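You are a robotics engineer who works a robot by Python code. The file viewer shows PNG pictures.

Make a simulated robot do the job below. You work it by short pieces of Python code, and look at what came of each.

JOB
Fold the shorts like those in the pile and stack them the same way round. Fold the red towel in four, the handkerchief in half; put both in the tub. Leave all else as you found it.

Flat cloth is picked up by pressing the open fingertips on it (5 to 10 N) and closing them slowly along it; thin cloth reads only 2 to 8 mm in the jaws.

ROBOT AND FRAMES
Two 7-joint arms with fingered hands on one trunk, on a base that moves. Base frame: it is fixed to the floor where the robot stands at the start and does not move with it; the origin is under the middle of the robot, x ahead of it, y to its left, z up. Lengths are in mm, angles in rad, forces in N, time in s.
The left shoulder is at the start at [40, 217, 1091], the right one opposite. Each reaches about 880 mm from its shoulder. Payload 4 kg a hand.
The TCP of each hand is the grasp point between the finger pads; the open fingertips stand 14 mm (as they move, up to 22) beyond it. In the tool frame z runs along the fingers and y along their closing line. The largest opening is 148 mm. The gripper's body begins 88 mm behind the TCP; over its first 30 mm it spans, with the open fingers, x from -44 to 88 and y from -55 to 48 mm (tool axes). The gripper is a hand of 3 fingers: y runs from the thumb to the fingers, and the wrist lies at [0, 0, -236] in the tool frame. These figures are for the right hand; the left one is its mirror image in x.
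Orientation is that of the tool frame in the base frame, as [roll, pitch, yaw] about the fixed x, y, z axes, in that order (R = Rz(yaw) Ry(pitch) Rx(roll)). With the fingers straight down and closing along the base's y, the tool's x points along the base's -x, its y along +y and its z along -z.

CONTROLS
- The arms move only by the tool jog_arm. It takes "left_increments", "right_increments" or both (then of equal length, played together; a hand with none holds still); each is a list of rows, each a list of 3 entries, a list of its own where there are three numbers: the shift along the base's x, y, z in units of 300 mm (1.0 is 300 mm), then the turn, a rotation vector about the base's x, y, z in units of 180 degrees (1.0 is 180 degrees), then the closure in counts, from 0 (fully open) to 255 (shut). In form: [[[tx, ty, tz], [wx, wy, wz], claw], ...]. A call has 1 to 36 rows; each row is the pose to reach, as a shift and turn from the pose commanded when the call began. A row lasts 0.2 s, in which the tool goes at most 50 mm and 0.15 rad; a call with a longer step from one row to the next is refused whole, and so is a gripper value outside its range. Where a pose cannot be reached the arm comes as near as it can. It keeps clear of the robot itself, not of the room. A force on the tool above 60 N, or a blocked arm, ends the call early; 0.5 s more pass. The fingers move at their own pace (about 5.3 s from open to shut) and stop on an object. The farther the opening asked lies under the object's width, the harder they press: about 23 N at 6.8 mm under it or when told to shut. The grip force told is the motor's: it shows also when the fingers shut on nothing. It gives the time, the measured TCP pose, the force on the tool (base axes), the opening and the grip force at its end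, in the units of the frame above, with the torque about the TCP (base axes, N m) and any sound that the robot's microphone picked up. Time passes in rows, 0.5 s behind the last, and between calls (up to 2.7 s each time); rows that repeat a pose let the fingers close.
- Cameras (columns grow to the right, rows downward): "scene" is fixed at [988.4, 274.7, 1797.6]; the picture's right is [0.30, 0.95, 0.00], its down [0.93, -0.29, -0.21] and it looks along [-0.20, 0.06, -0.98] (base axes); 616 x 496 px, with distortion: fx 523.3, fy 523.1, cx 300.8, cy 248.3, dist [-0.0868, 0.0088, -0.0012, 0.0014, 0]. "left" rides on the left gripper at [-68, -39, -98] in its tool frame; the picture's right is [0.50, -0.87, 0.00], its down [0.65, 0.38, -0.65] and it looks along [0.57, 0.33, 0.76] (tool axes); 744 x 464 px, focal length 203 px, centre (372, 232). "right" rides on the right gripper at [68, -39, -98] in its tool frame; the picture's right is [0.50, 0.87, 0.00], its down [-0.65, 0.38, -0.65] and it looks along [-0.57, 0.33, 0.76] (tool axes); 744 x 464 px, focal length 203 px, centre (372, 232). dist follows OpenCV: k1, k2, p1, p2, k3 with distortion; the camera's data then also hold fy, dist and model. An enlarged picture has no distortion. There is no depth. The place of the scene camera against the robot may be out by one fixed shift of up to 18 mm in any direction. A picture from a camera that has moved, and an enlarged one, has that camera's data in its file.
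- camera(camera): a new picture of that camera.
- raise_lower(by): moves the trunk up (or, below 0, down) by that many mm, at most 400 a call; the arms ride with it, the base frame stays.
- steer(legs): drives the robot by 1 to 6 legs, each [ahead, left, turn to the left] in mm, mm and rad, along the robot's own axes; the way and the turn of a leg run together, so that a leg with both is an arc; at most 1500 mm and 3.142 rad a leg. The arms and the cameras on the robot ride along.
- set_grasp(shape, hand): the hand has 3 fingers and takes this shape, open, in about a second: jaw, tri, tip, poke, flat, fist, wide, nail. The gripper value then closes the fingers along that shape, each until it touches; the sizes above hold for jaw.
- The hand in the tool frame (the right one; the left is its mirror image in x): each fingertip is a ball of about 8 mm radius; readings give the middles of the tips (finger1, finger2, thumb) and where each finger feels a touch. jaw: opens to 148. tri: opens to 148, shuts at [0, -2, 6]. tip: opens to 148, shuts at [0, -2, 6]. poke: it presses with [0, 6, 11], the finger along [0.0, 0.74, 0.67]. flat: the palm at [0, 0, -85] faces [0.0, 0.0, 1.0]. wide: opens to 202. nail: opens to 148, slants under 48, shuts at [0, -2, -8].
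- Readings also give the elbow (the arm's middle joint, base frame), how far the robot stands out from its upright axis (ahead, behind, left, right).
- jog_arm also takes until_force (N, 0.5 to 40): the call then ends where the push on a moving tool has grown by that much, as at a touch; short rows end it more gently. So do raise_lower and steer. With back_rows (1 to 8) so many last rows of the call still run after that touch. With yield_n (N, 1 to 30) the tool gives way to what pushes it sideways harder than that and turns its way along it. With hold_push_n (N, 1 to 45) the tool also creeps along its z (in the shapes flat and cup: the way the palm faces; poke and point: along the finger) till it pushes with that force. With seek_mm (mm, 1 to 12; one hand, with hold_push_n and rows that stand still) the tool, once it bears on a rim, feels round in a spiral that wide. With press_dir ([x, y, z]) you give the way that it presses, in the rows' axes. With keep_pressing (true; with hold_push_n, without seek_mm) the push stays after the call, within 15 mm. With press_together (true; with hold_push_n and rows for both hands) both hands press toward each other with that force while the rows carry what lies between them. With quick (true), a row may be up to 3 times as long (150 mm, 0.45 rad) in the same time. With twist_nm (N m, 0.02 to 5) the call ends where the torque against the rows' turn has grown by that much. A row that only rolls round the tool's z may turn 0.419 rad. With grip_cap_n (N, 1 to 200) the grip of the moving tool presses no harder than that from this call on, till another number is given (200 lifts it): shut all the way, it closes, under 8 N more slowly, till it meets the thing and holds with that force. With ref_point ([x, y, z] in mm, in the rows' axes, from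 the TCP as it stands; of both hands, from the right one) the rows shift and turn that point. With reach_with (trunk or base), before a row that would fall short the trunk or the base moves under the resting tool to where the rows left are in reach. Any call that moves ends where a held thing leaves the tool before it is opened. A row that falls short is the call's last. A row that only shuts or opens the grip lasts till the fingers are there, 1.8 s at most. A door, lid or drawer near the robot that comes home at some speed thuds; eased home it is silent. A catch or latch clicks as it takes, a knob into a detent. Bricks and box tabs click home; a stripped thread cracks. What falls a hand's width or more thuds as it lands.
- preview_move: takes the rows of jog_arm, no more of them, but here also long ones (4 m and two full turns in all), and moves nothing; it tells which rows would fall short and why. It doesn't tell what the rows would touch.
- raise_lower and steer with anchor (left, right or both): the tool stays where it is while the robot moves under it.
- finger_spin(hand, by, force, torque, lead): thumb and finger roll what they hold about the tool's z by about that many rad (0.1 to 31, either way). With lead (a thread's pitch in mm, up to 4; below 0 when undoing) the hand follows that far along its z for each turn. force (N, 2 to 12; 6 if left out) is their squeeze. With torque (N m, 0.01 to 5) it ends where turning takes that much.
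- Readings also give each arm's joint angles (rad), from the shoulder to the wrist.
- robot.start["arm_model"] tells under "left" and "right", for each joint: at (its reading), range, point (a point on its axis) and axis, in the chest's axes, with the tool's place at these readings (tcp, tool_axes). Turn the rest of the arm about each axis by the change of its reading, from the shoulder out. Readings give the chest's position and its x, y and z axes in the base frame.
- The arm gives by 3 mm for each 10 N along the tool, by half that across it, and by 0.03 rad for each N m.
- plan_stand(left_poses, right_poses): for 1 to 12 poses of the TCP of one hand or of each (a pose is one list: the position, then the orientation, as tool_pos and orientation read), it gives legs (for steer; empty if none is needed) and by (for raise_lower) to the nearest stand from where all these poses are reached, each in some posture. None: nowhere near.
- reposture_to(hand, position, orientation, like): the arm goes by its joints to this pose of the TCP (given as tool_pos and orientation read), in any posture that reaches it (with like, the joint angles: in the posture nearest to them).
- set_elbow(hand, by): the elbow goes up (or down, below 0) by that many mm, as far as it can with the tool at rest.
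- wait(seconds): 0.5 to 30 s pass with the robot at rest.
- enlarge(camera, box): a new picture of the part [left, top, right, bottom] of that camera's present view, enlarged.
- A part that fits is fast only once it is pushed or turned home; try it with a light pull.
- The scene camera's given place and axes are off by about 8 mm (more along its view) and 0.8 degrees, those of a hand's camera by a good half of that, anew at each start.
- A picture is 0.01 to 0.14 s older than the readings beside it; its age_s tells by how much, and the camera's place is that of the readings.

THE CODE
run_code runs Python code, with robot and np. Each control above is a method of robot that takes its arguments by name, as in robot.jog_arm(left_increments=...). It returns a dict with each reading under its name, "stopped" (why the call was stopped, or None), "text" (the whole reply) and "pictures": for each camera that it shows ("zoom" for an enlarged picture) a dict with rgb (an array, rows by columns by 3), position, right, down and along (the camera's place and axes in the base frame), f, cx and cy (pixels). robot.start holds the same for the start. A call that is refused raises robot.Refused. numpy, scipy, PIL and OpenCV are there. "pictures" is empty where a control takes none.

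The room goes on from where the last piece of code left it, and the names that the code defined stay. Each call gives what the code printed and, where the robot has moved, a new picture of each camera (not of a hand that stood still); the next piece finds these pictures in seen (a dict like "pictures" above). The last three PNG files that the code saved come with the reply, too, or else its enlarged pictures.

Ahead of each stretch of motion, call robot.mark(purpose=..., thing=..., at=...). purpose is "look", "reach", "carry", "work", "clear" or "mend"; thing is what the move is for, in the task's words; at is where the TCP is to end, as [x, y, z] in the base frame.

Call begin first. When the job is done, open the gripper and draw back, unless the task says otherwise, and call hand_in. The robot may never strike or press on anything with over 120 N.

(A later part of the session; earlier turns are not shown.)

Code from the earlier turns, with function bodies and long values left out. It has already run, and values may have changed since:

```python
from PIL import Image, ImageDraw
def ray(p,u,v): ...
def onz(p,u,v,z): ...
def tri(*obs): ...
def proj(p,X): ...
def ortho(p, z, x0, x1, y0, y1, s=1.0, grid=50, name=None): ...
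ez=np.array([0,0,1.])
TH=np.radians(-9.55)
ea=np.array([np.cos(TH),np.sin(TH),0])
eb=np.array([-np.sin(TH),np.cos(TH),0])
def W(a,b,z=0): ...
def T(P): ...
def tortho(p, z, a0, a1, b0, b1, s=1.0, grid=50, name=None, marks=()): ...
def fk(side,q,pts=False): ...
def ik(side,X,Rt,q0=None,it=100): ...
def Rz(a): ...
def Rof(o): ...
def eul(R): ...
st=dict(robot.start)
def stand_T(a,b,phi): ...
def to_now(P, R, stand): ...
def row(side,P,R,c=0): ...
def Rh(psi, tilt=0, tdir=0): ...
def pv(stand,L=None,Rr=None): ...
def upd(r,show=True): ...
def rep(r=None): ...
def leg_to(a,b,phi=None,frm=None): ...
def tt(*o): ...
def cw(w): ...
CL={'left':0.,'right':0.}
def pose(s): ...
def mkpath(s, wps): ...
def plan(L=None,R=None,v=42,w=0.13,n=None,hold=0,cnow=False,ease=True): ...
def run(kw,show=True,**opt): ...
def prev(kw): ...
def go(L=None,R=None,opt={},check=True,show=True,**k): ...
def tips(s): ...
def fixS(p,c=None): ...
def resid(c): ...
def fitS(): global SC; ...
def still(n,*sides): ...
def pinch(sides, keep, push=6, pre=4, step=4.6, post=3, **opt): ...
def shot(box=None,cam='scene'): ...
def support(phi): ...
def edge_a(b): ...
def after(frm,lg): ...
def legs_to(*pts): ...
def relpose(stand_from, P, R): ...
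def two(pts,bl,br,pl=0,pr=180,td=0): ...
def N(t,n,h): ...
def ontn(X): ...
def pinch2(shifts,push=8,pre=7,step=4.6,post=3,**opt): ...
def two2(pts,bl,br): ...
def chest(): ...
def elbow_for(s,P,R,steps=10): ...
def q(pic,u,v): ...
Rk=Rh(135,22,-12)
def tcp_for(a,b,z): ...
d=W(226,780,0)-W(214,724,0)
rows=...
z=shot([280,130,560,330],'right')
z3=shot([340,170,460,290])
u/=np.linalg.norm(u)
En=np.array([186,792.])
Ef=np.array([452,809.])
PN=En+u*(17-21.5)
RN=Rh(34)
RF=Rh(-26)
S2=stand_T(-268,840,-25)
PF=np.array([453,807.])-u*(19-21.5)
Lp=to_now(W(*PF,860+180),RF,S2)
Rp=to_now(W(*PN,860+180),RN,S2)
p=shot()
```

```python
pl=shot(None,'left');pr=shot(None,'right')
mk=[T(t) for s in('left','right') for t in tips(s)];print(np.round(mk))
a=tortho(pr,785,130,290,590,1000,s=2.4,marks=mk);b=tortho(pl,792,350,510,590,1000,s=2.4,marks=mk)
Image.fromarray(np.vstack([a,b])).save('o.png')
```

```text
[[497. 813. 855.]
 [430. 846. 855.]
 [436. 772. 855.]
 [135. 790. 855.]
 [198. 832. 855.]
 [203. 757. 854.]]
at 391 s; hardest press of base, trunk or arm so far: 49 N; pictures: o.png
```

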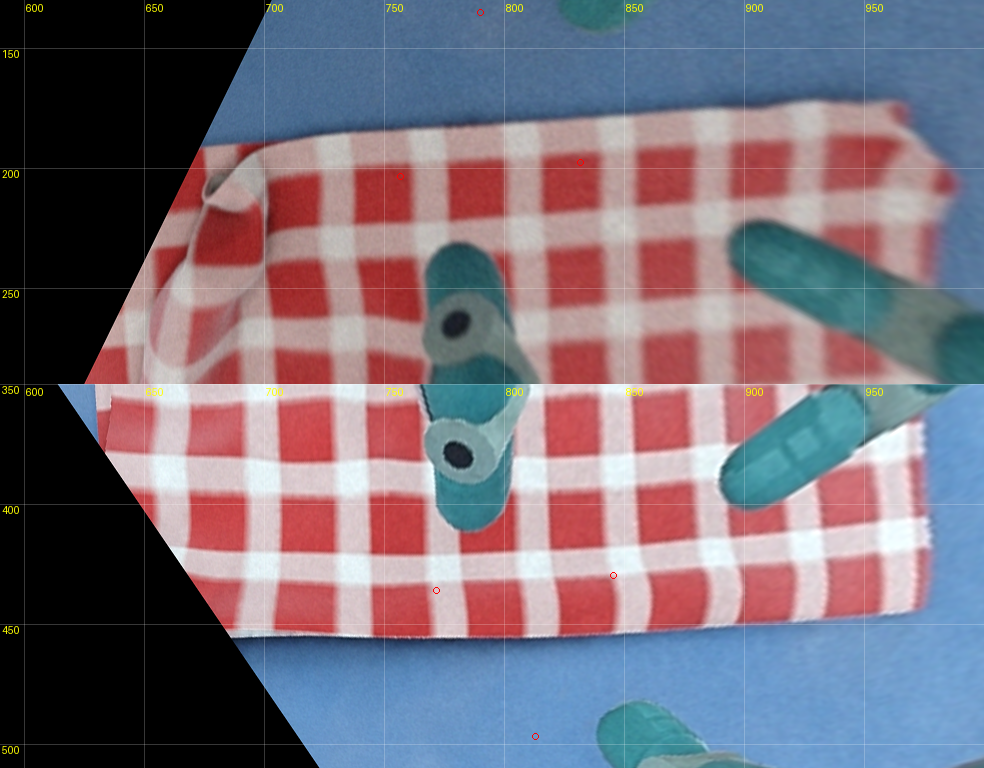

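```python
go(L=[(W(455,807,806),RF,None)],R=[(W(183,793,806),RN,None)],v=22,show=False)
uu=ea*u[0]+eb*u[1]
pinch2({'left':-uu*16,'right':uu*16},push=8,pre=8)
z=shot([200,60,560,300],'right');z2=shot([200,60,560,300],'left');Image.fromarray(np.vstack([z['rgb'],z2['rgb']])).save('h.png')
p=shot();tortho(p,790,100,560,550,1100,s=1.8,name='o.png');
```

```text
preview 4 rows: every row is in reach
t 398.8 stopped None | base a,b,phi [-264.   844.9  -24.7] chest z 1104.7
  left T [439.7 806.1 793.5] F [2.9, -0.8, 7.1] w 15.1 g 23.5 q [ 1.54  0.42 -1.82  0.82 -1.9   1.61 -1.68]
  right T [199.5 794.4 794. ] F [-1.9, -0.7, 7.7] w 12.0 g 22.8 q [ 1.45 -0.17 -1.66  1.34 -2.24  1.78  1.51]
  > left_mean force: [2.98, -0.8, 7.38]
  > right_mean force: [-1.53, -0.85, 6.77]
  > left joints allow a turn about the tool's z of: [1.222, -4.887]
  > right joints allow a turn about the tool's z of: [1.745, -4.538]
  > hardest press of base, trunk or arm so far: 49 N
  > stops so far: 2
at 399 s; hardest press of base, trunk or arm so far: 49 N; pictures: scene, right, left, h.png, o.png
```

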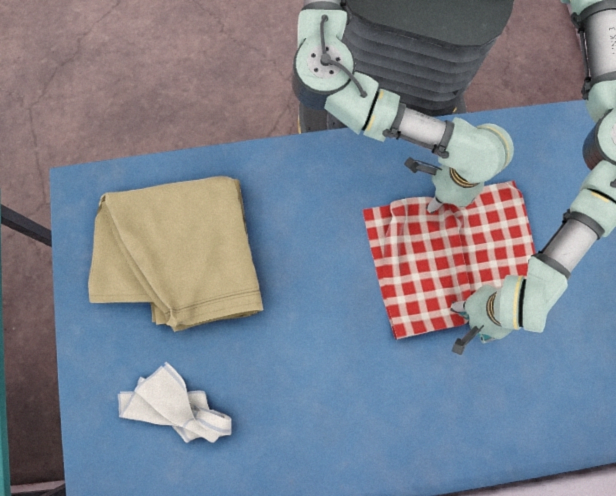

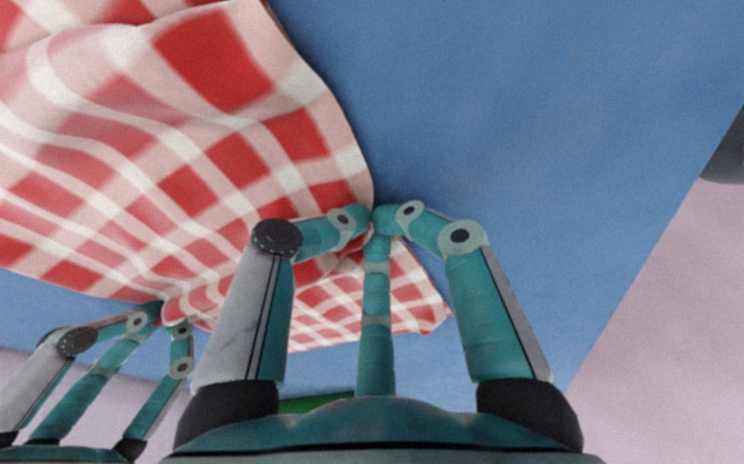

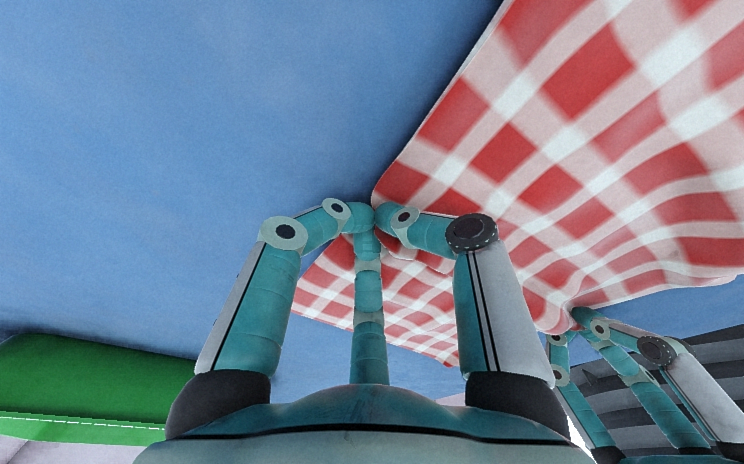

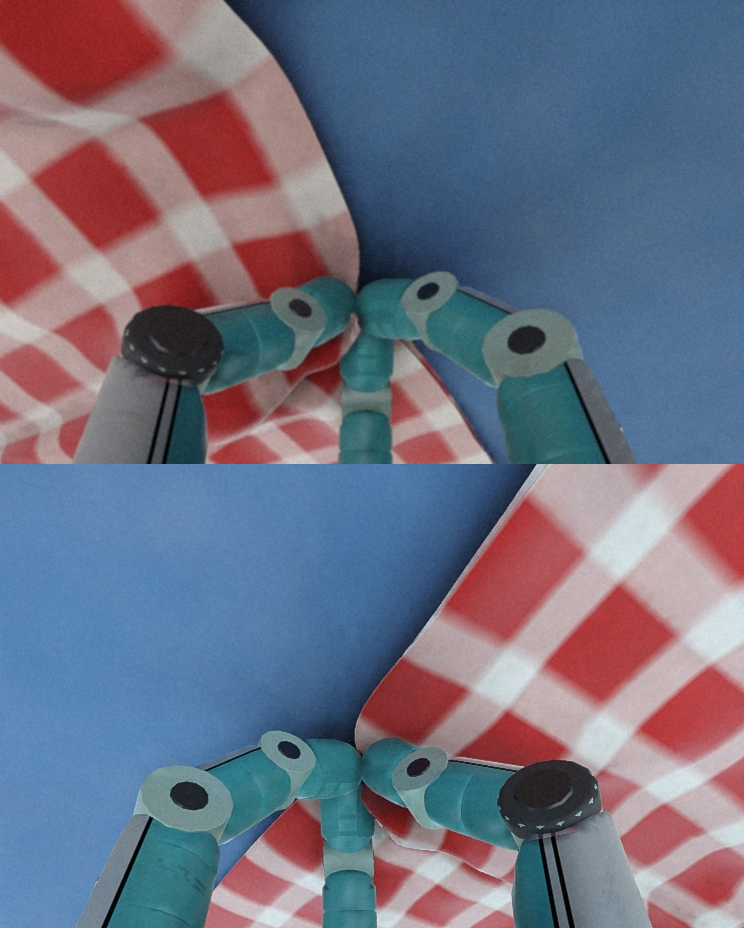

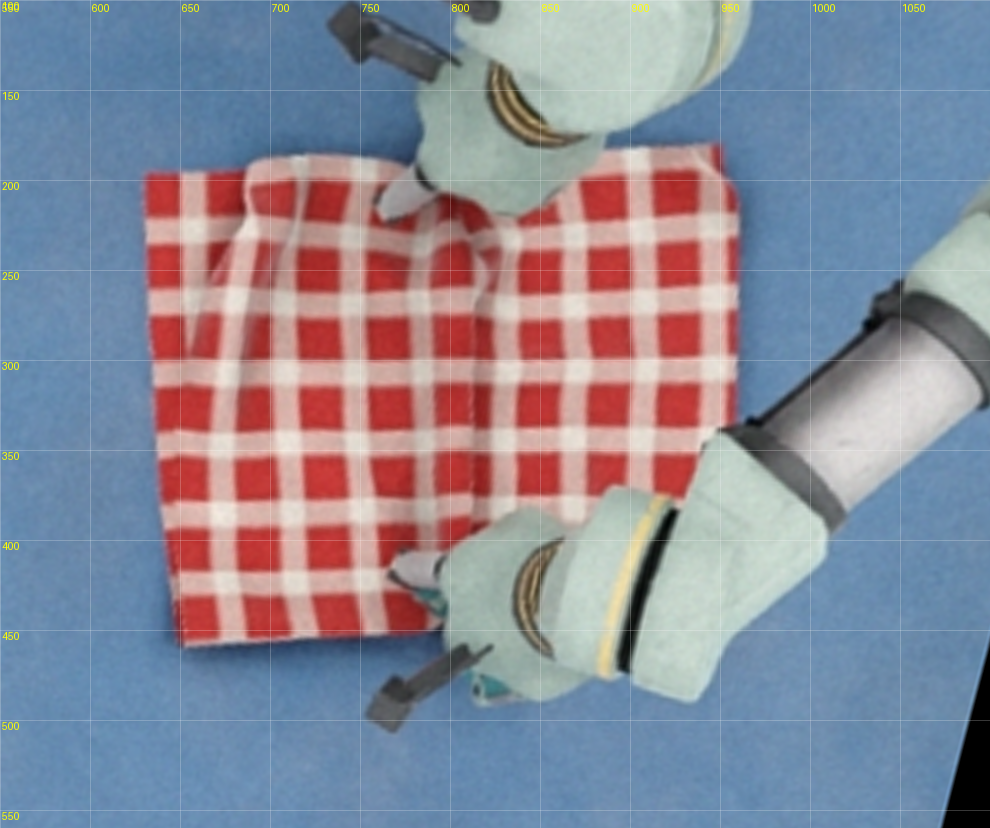

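```python
robot.mark(purpose='work',thing='red towel: second fold, lift by the middle line',at=[float(x) for x in W(320,800,1000)])
go(L=[(W(440,806,830),RF,None),(W(435,812,1000),RF,None)],R=[(W(199,794,830),RN,None),(W(194,798,1000),RN,None)],v=20,hold=3)
z=shot([380,130,616,380]);Image.fromarray(z['rgb']).resize((z['rgb'].shape[1]*2,z['rgb'].shape[0]*2),Image.LANCZOS).save('s.png')
```

```text
preview 15 rows: every row is in reach
t 402.6 stopped None | base a,b,phi [-264.1  844.9  -24.7] chest z 1104.6
  left T [434.  811.8 995.4] F [-0.8, -0.4, -1.8] w 14.6 g 22.8 q [ 1.9   0.4  -1.93  0.81 -1.86  1.99 -1.89]
  right T [194.2 797.9 996.9] F [0.3, 0.2, 0.4] w 11.7 g 22.6 q [ 1.85 -0.18 -1.5   1.3  -2.    2.04  1.36]
  > left_mean force: [-0.44, -0.53, -1.65]
  > right_mean force: [0.18, 0.11, 0.26]
  > left joints allow a turn about the tool's z of: [1.047, -5.061]
  > right joints allow a turn about the tool's z of: [2.094, -4.363]
  > hardest press of base, trunk or arm so far: 49 N
  > stops so far: 2
at 403 s; hardest press of base, trunk or arm so far: 49 N; pictures: scene, right, left, s.png
```

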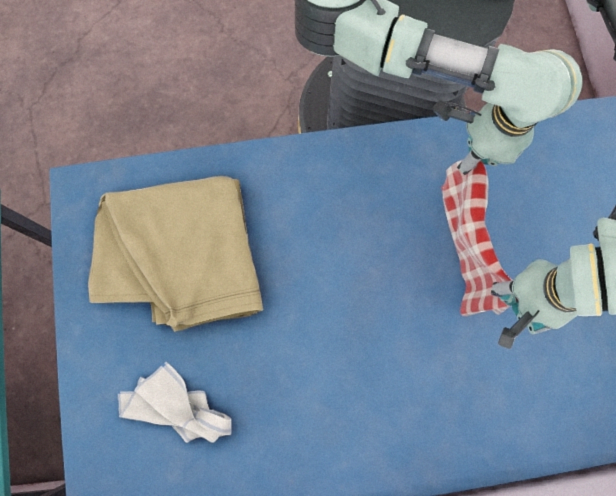

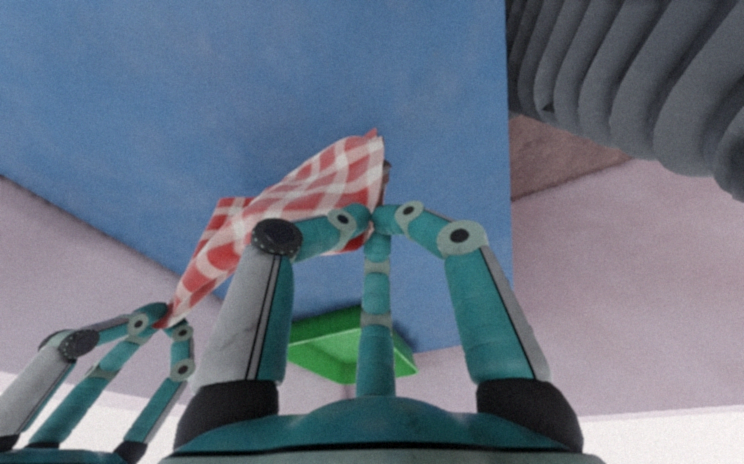

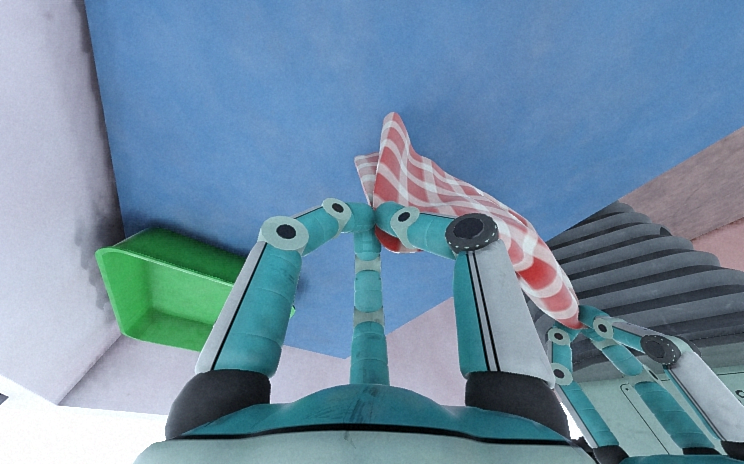

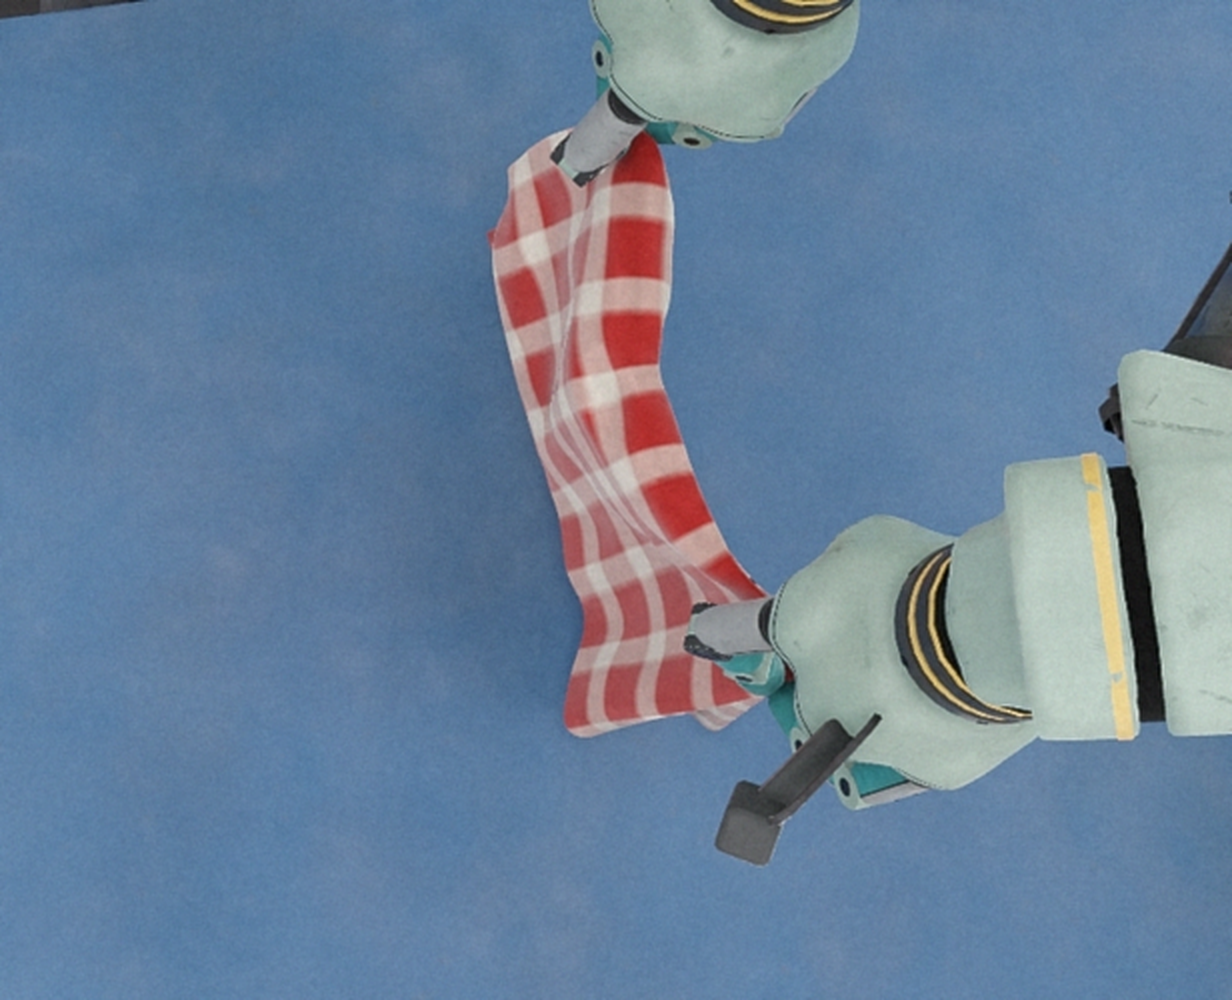

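```python
z=shot([320,110,420,200],'right');z3=shot([425,145,495,215]);z2=shot([330,90,600,340],'left')
for n,q_ in (('a.png',z),('b.png',z2),('c.png',z3)): Image.fromarray(q_['rgb']).resize((int(q_['rgb'].shape[1]*1.5),int(q_['rgb'].shape[0]*1.5)),Image.LANCZOS).save(n)
```

```text
at 403 s; hardest press of base, trunk or arm so far: 49 N; pictures: a.png, b.png, c.png
```

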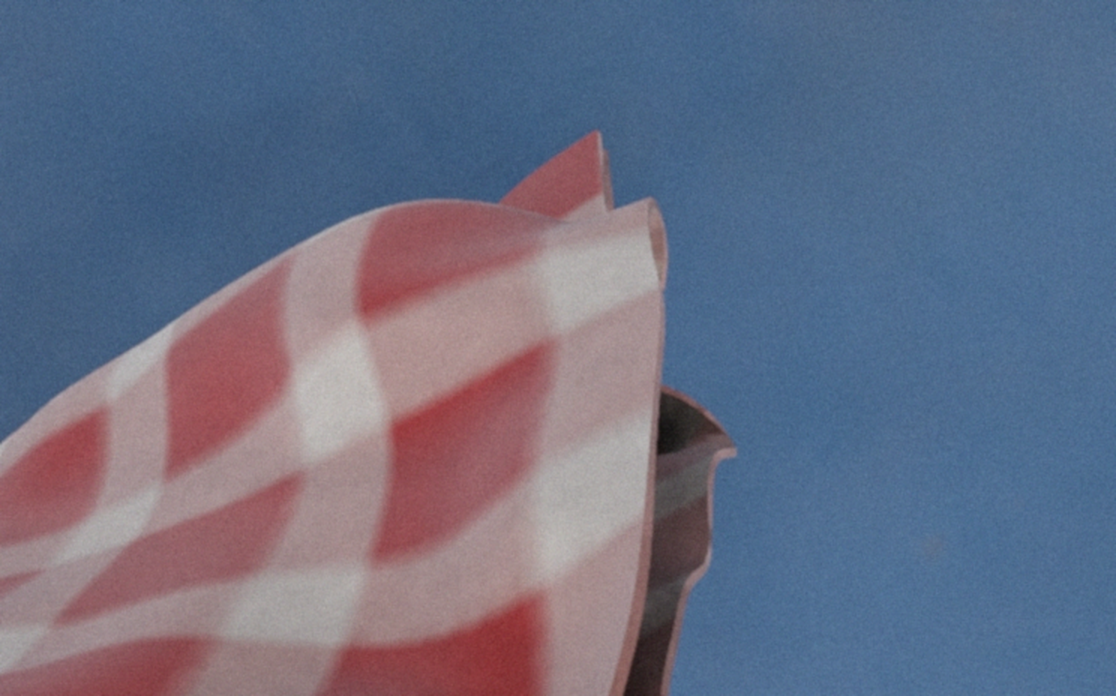

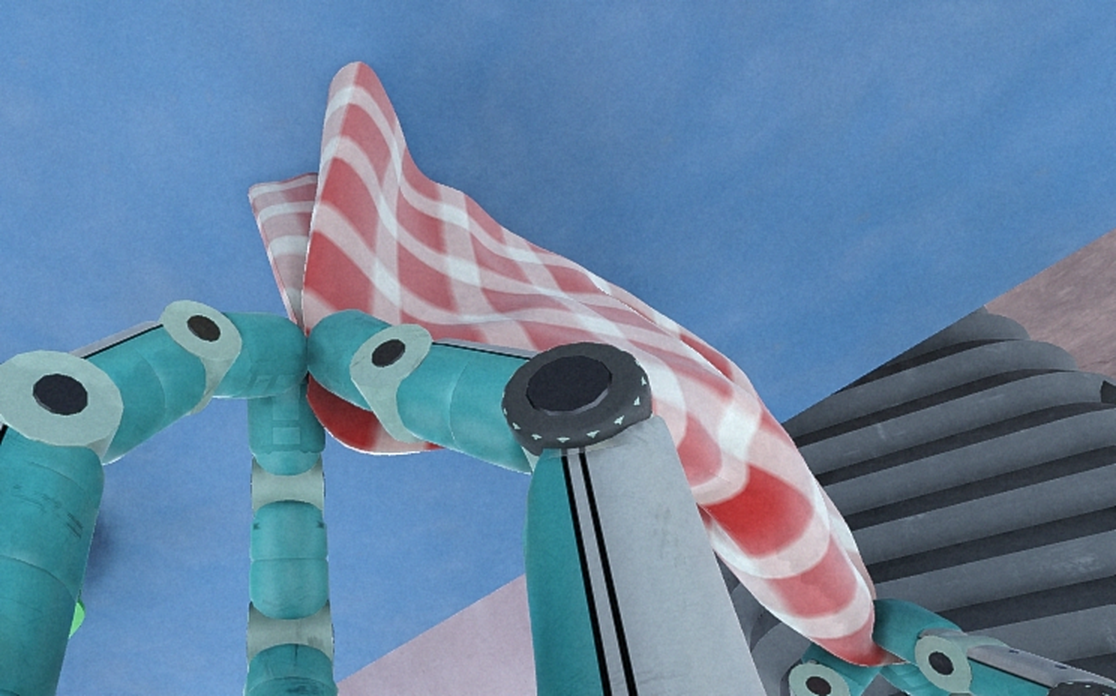

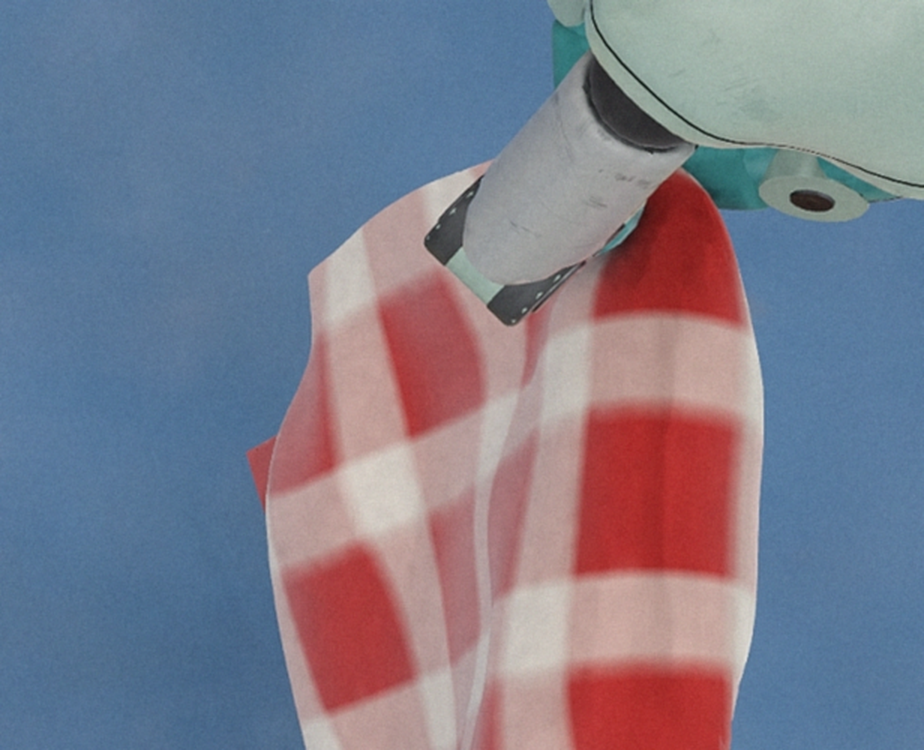

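```python
def rf(ah,lf):
    x,y,h=st['robot x, y, heading'];t=T([x,y,0]);ph=h-TH
    return np.array([t[0]+ah*np.cos(ph)-lf*np.sin(ph),t[1]+ah*np.sin(ph)+lf*np.cos(ph)])
def pair(seq,sep,pl0=-26-3.3,pr0=34-3.3):
    # seq: (centre a,b), z, line angle (deg from +a ccw, right->left hand), tilt (toward the line's right normal)
    L=[];R=[]
    for c,z,an,t in seq:
        d=np.array([np.cos(np.radians(an)),np.sin(np.radians(an))])*sep/2
        L.append((W(*(np.array(c)+d),z),Rh(pl0+an,t,an-90),None));R.append((W(*(np.array(c)-d),z),Rh(pr0+an,t,an-90),None))
    return dict(L=L,R=R)
c0=(T(pose('left')[0])[:2]+T(pose('right')[0])[:2])/2;c1=rf(655,80);an1=65.3
seq=[(c0+(c1-c0)*f,996-16*f*f,3.3+(an1-3.3)*f,25*f*f) for f in (0.2,0.4,0.6,0.8,1)]
kw1=plan(**pair(seq,240.5),v=18,w=0.09)
print(c0,c1);ok=prev(kw1)
seq2=[(rf(ah,80),z,an1,t) for ah,z,t in((635,950,28),(580,915,32),(520,868,35),(470,828,36),(440,806,36))]
print(pv(stand_T(*rf(0,0),-24.7),[(P,R) for P,R,_ in pair(seq[-1:]+seq2,240.5)['L']],[(P,R) for P,R,_ in pair(seq[-1:]+seq2,240.5)['R']]))
R36=Rh(95,36,-24.7);print([np.round((R36@np.array(t))[2],1) for t in st['right_fingertips']])
```

```text
[314.127 804.82 ] [364.524 644.352]
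preview 18 rows: every row is in reach
left hand would fall short: row 5, 6 (row 5: joint 5 at its end (1 is at the shoulder); short by 11.0 mm and 0.0 rad; another posture of the arm reaches the last pose; with reach_with the robot looks for a place from which the rows are in reach)
[np.float64(-3.1), np.float64(-6.9), np.float64(3.8)]
at 403 s; hardest press of base, trunk or arm so far: 49 N; pictures: scene
```

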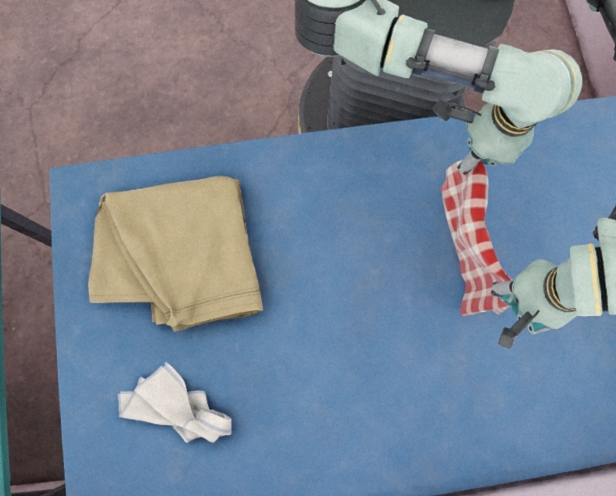

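```python
S0=stand_T(*rf(0,0),-24.7)
for lf,te,ae in((80,26,450),(50,28,450),(80,30,470)):
    seq2=[(rf(ae+da,lf),z,an1,t) for da,z,t in((195,950,28),(140,915,30),(80,868,30),(30,828,te),(0,804,te))]
    pp=pair(seq+seq2,240.5)
    print(lf,te,ae,pv(S0,[(P,R) for P,R,_ in pp['L']],[(P,R) for P,R,_ in pp['R']]))
```

```text
80 26 450 every row is in reach
50 28 450 every row is in reach
80 30 470 every row is in reach
at 403 s; hardest press of base, trunk or arm so far: 49 N; pictures: scene
```

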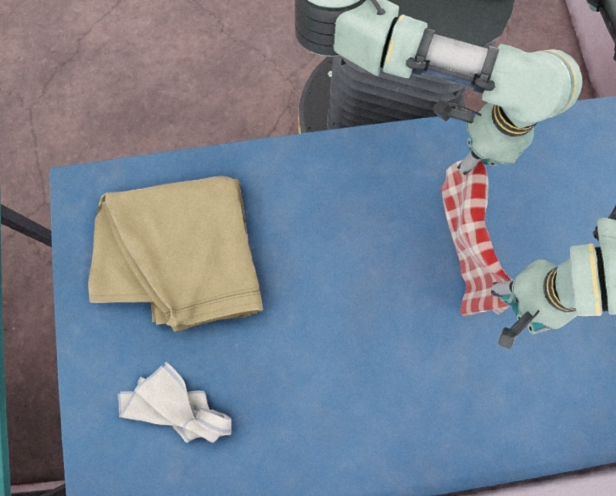

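```python
robot.mark(purpose='work',thing='red towel: lay the second fold down',at=[float(x) for x in W(*rf(450,80),804)])
run(kw1,show=False)
seq2=[(rf(450+da,80),z,an1,t) for da,z,t in((190,950,27),(140,915,29),(80,868,29),(30,826,27),(0,803,26))]
go(**pair(seq2,240.5),v=20)
p=shot();tortho(p,790,50,500,450,1000,s=1.8,name='o.png');
```

```text
preview 16 rows: every row is in reach
t 412.3 stopped None | base a,b,phi [-264.1  844.9  -24.7] chest z 1102.1
  left T [228.8 840.1 803.6] F [-0.4, -0.9, -0.8] w 14.3 g 22.8 q [ 1.49  0.85 -1.82  2.35 -2.8   1.68  0.59]
  right T [128.5 620.8 803.9] F [0.0, 0.0, 0.2] w 11.2 g 23.1 q [ 1.6   0.31 -1.92  2.18 -2.71  1.73  0.91]
  > left joints allow a turn about the tool's z of: [4.189, -2.443]
  > right joints allow a turn about the tool's z of: [2.269, -4.712]
  > hardest press of base, trunk or arm so far: 49 N
  > stops so far: 2
at 412 s; hardest press of base, trunk or arm so far: 49 N; pictures: scene, right, left, o.png
```

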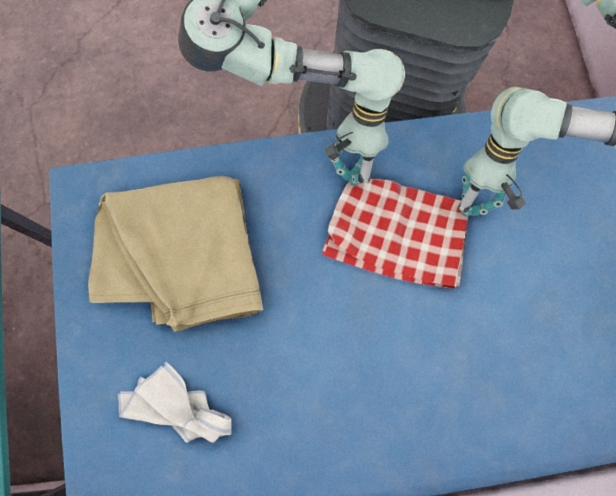

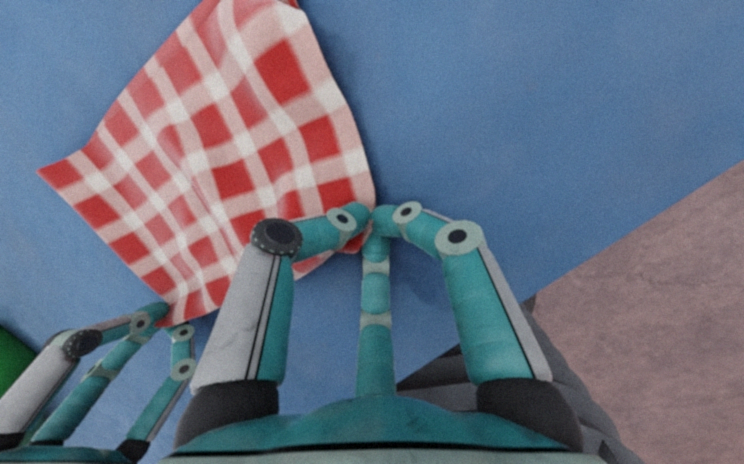

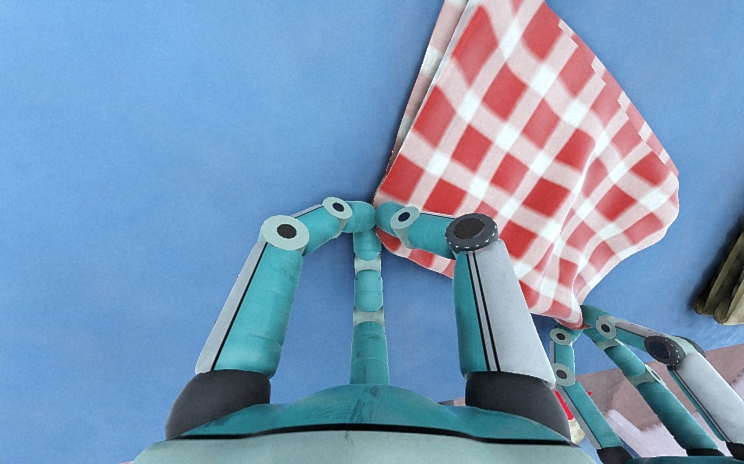

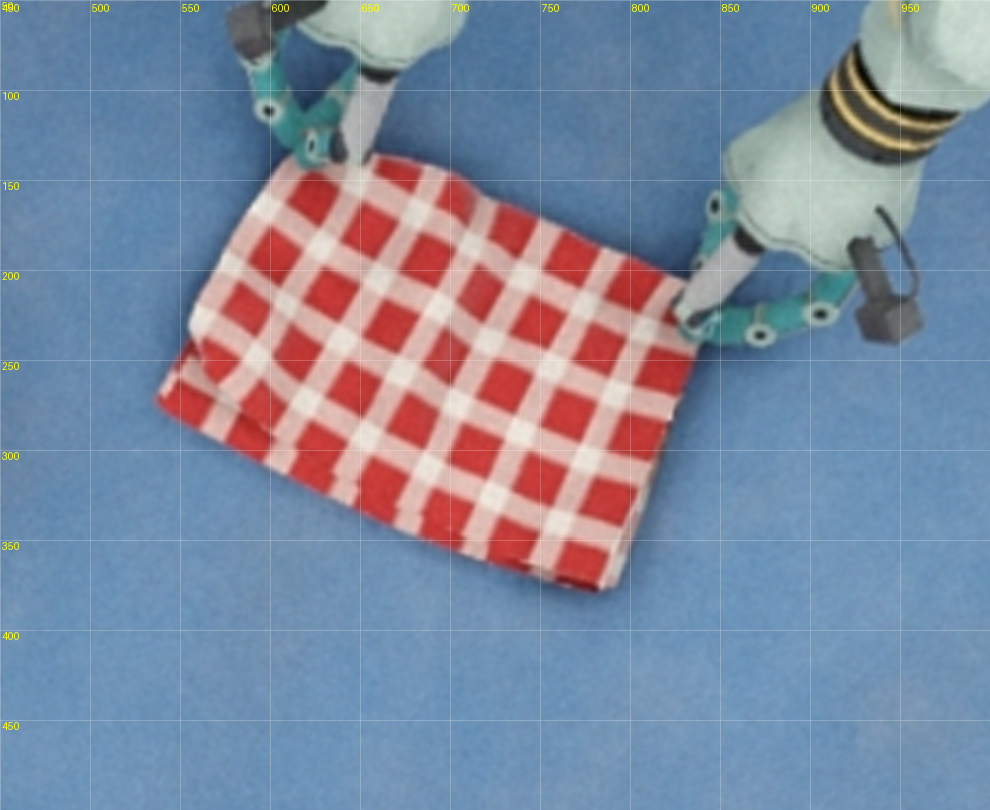

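```python
z3=shot([305,205,385,285]);Image.fromarray(z3['rgb']).resize((1232,1000),Image.LANCZOS).save('c.png')
tortho(z3,795,180,340,510,670,s=6,grid=20,name='o.png')
z2=shot([580,100,720,260],'left');Image.fromarray(z2['rgb']).save('b.png')
```

```text
at 412 s; hardest press of base, trunk or arm so far: 49 N; pictures: c.png, o.png, b.png
```

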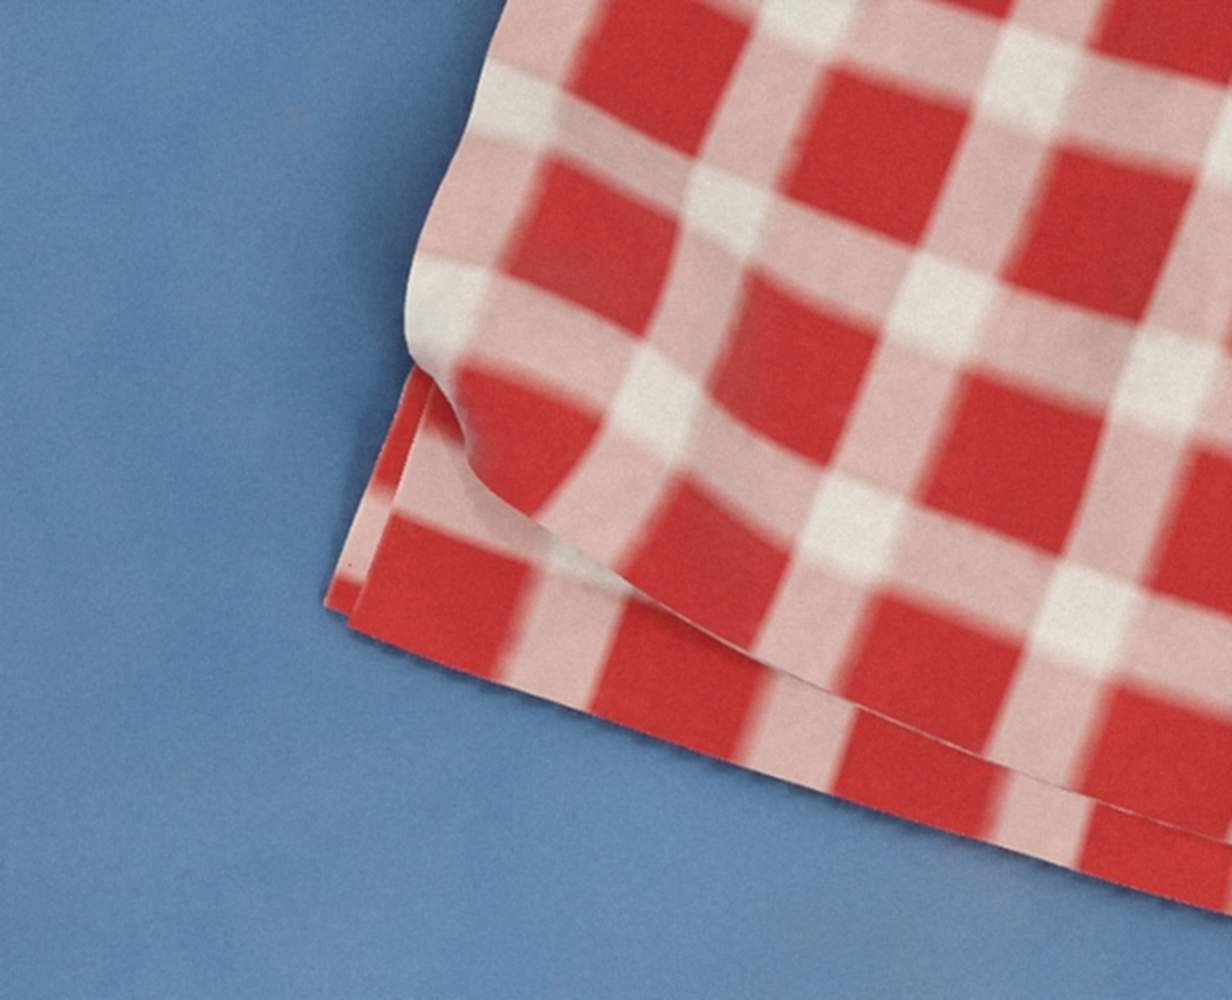

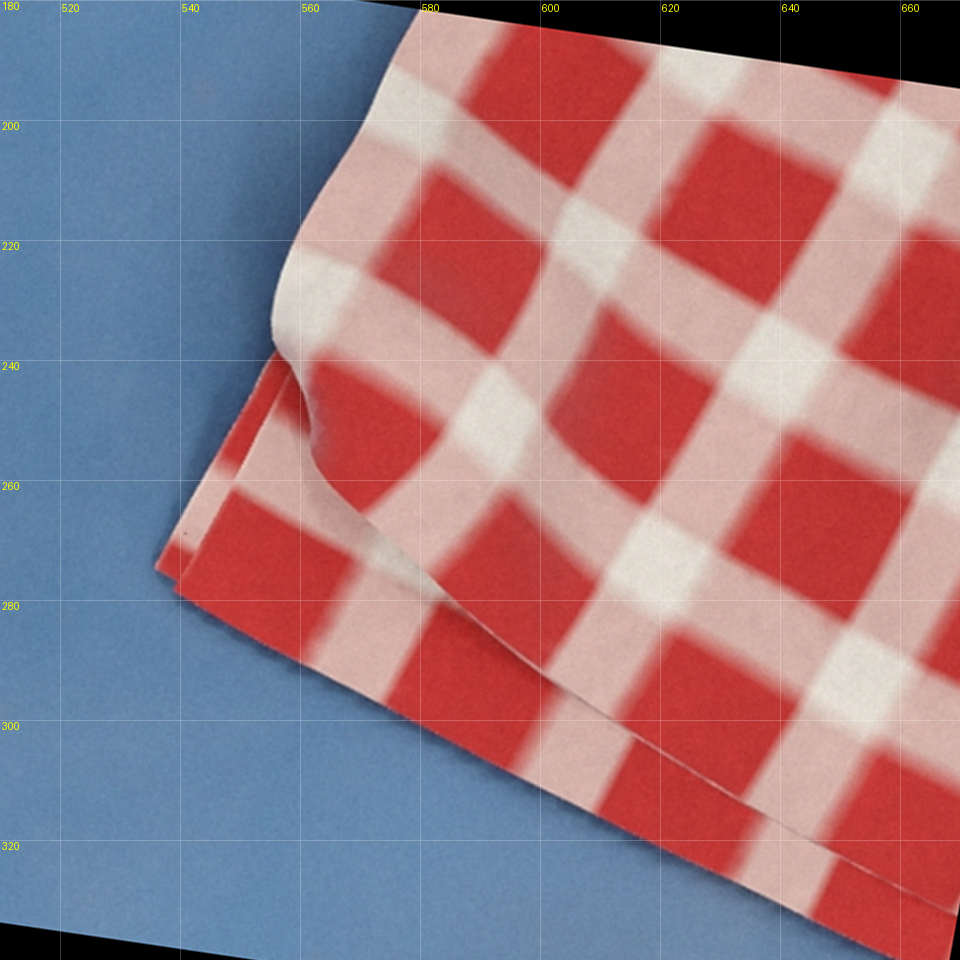

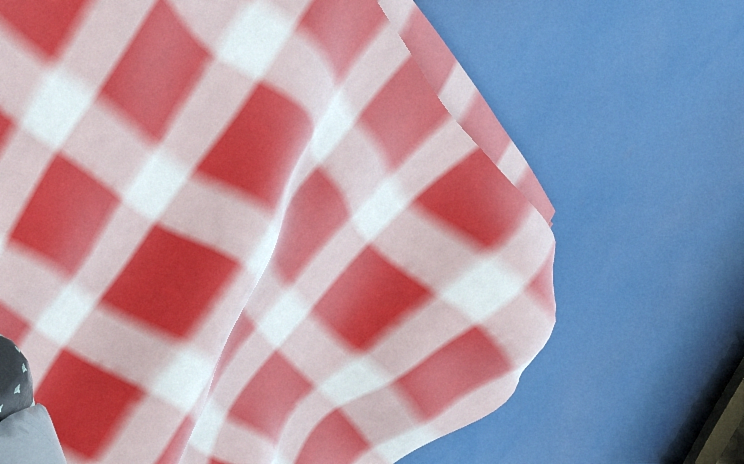

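```python
z=shot([220,0,350,80],'right');Image.fromarray(z['rgb']).save('a.png')
print(T(z['position']),T(z2['position']))
def s2(u,v): return (z3,u/2,v/2)
print('white9 centre',tt(s2(660,400),(z2,487,290)))
print('white8',tt(s2(725,205),(z2,352,378)))
print('edge/stripe1',tt(s2(540,520),(z2,553,240)),tt(s2(625,578),(z2,530,203)))
print('false corner',tt(s2(408,345),(z2,520,370)),tt(s2(470,470),(z2,555,318)))
print('L2 corner',tt(s2(350,628),(z2,555,218)))
```

```text
[129.682 577.519 921.8  ] [262.272 866.522 921.4  ]
white9 centre (array([250.9, 592.2, 804.6]), array([1., 1.]))
white8 (array([219.4, 609.1, 793.1]), array([0.1, 0.1]))
edge/stripe1 (array([266.4, 570.6, 803.3]), array([1.4, 1.4])) (array([276.5, 582.5, 800.6]), array([1.8, 1.8]))
false corner (array([230.6, 555.2, 802.2]), array([6.1, 6.1])) (array([250.4, 561.1, 805.5]), array([8.2, 8.2]))
L2 corner (array([274.9, 539.6, 788.8]), array([2.8, 2.8]))
at 412 s; hardest press of base, trunk or arm so far: 49 N; pictures: a.png
```

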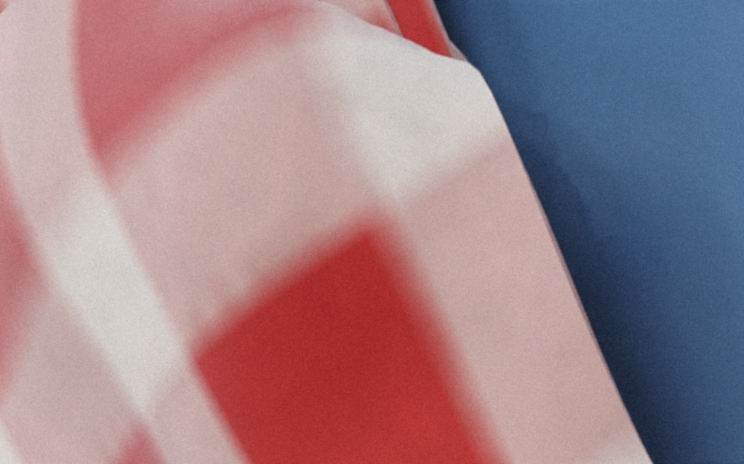

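```python
Rk=Rh(36,22,245.3);tip=np.array([-45.9,26.8,6.3])
print([np.round(T(tcp_for(249,560,802)+Rk@np.array(t))) for t in([45.9,26.8,6],tip,[0,-53,6])])
PL0,RL0=pose('left');TL0=T(PL0);print(TL0)
robot.mark(purpose='mend',thing='red towel: roll out the tucked corner tip',at=[float(x) for x in tcp_for(249,560,802)])
kwa=plan(L=[(PL0+ez*3,RL0,cw(28)),(PL0+ez*8,RL0,cw(42))],n=6,ease=False)
kwb=plan(L=[(PL0+ez*8,RL0,cw(42)),(PL0-RL0[:,2]*55+ez*15,RL0,cw(55)),(tcp_for(262,690,885),Rh(36,12,270),cw(80)),(tcp_for(250,562,835),Rk,cw(90))])
if prev(kwb):
    run(kwa,show=False)
    go(L=[(PL0-RL0[:,2]*55+ez*15,RL0,cw(55)),(tcp_for(262,690,885),Rh(36,12,270),cw(80)),(tcp_for(250,562,830),Rk,cw(90))],v=36)
    print([np.round(T(t),1) for t in tips('left')])
    z=shot([250,60,520,260],'left');Image.fromarray(z['rgb']).resize((1116,696),Image.LANCZOS).save('a.png')
    p=shot();tortho(p,790,50,500,450,1000,s=1.8,name='o.png');
```

```text
[array([177., 511., 832.]), array([249., 560., 802.]), array([261., 474., 832.])]
[228.791 840.101 803.6  ]
preview 12 rows: every row is in reach
preview 14 rows: every row is in reach
t 418.0 stopped None | base a,b,phi [-264.1  844.9  -24.7] chest z 1100.8
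  left T [231.7 518.6 856.3] F [0.3, 0.1, -2.2] w 90.2 g 0.0 q [ 1.48  0.09 -1.47  1.09 -1.94  1.54  0.02]
  right T [128.1 620.3 803.5] F [0.2, 0.1, 0.3] w 11.2 g 22.8 q [ 1.6   0.3  -1.92  2.18 -2.71  1.73  0.92]
  > left joints allow a turn about the tool's z of: [2.967, -3.142]
  > hardest press of base, trunk or arm so far: 49 N
  > stops so far: 2
[array([250.1, 560.9, 831.6]), array([179. , 511.7, 860.7]), array([263. , 475.5, 860.2])]
at 418 s; hardest press of base, trunk or arm so far: 49 N; pictures: scene, left, a.png, o.png
```

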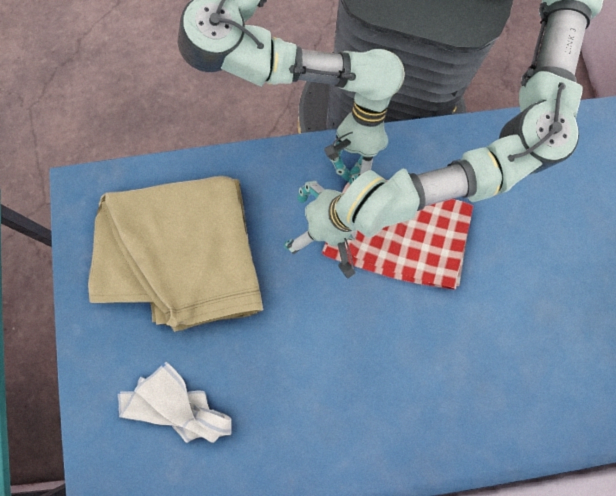

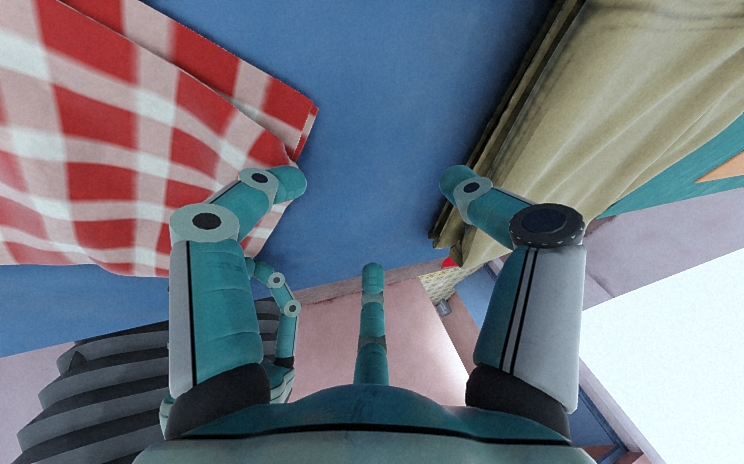

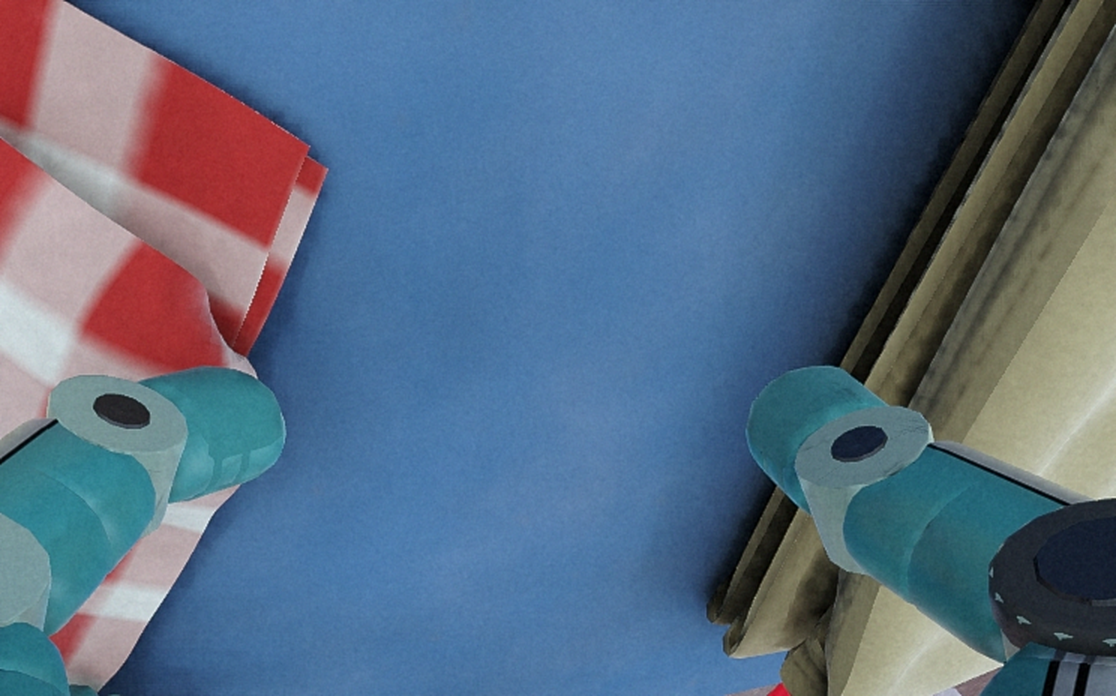

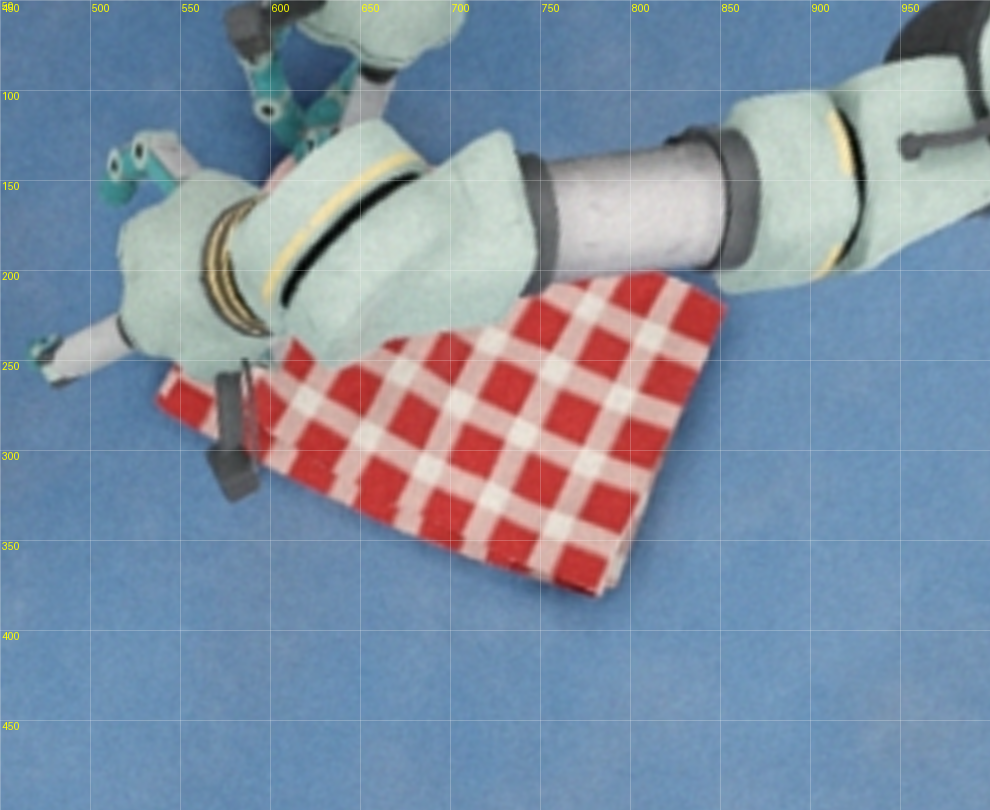

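```python
print(tt(s2(470,470),q(z,205,284)),tt(s2(436,380),q(z,240,355)),tt(s2(540,520),q(z,140,238)),tt(s2(350,628),q(z,309,147)))
zz=shot([270,130,330,180],'left');Image.fromarray(zz['rgb']).save('a.png')
```

```text
(array([258.6, 560.5, 803.5]), array([0.7, 0.7])) (array([243.2, 557.3, 801.4]), array([1.1, 1.1])) (array([269. , 568.9, 809. ]), array([1.2, 1.2])) (array([279.1, 539.5, 798.5]), array([0.5, 0.5]))
at 418 s; hardest press of base, trunk or arm so far: 49 N; pictures: a.png
```

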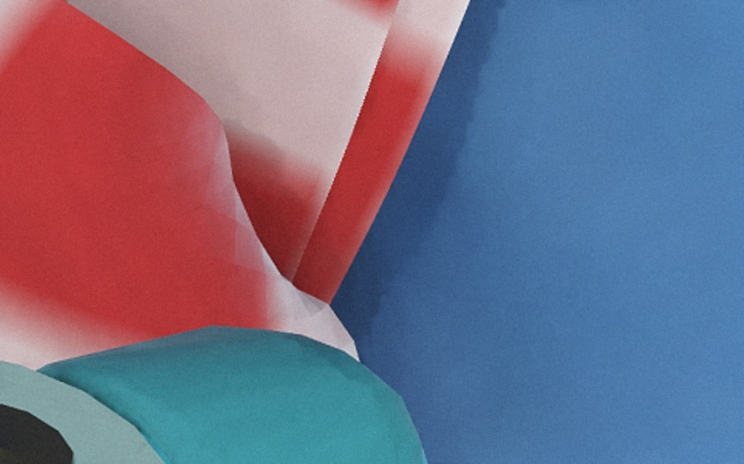

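```python
go(L=[(tcp_for(251,561,812),Rk,None),(tcp_for(251,563,801.5),Rk,None),(tcp_for(248,575,801),Rk,None),(tcp_for(241,602,801),Rk,None)],v=9)
print([np.round(T(t),1) for t in tips('left')])
z=shot([250,80,460,240],'left');Image.fromarray(z['rgb']).resize((1116,696),Image.LANCZOS).save('a.png')
z3=shot([305,205,385,285]);Image.fromarray(z3['rgb']).save('c.png')
```

```text
preview 10 rows: every row is in reach
t 420.7 stopped None | base a,b,phi [-264.1  844.9  -24.7] chest z 1100.7
  left T [221.8 559.7 826.4] F [0.4, 0.2, -2.4] w 90.2 g 0.1 q [ 1.42  0.22 -1.48  1.32 -1.98  1.48  0.12]
  right T [128.2 620.6 803.5] F [0.1, -0.3, 0.4] w 11.2 g 23.1 q [ 1.6   0.3  -1.92  2.18 -2.71  1.73  0.92]
  > left joints allow a turn about the tool's z of: [3.142, -3.316]
  > hardest press of base, trunk or arm so far: 49 N
  > stops so far: 2
[array([240.1, 601.7, 801.3]), array([169.2, 552.8, 831. ]), array([253.2, 516.6, 830.6])]
at 421 s; hardest press of base, trunk or arm so far: 49 N; pictures: scene, left, a.png, c.png
```

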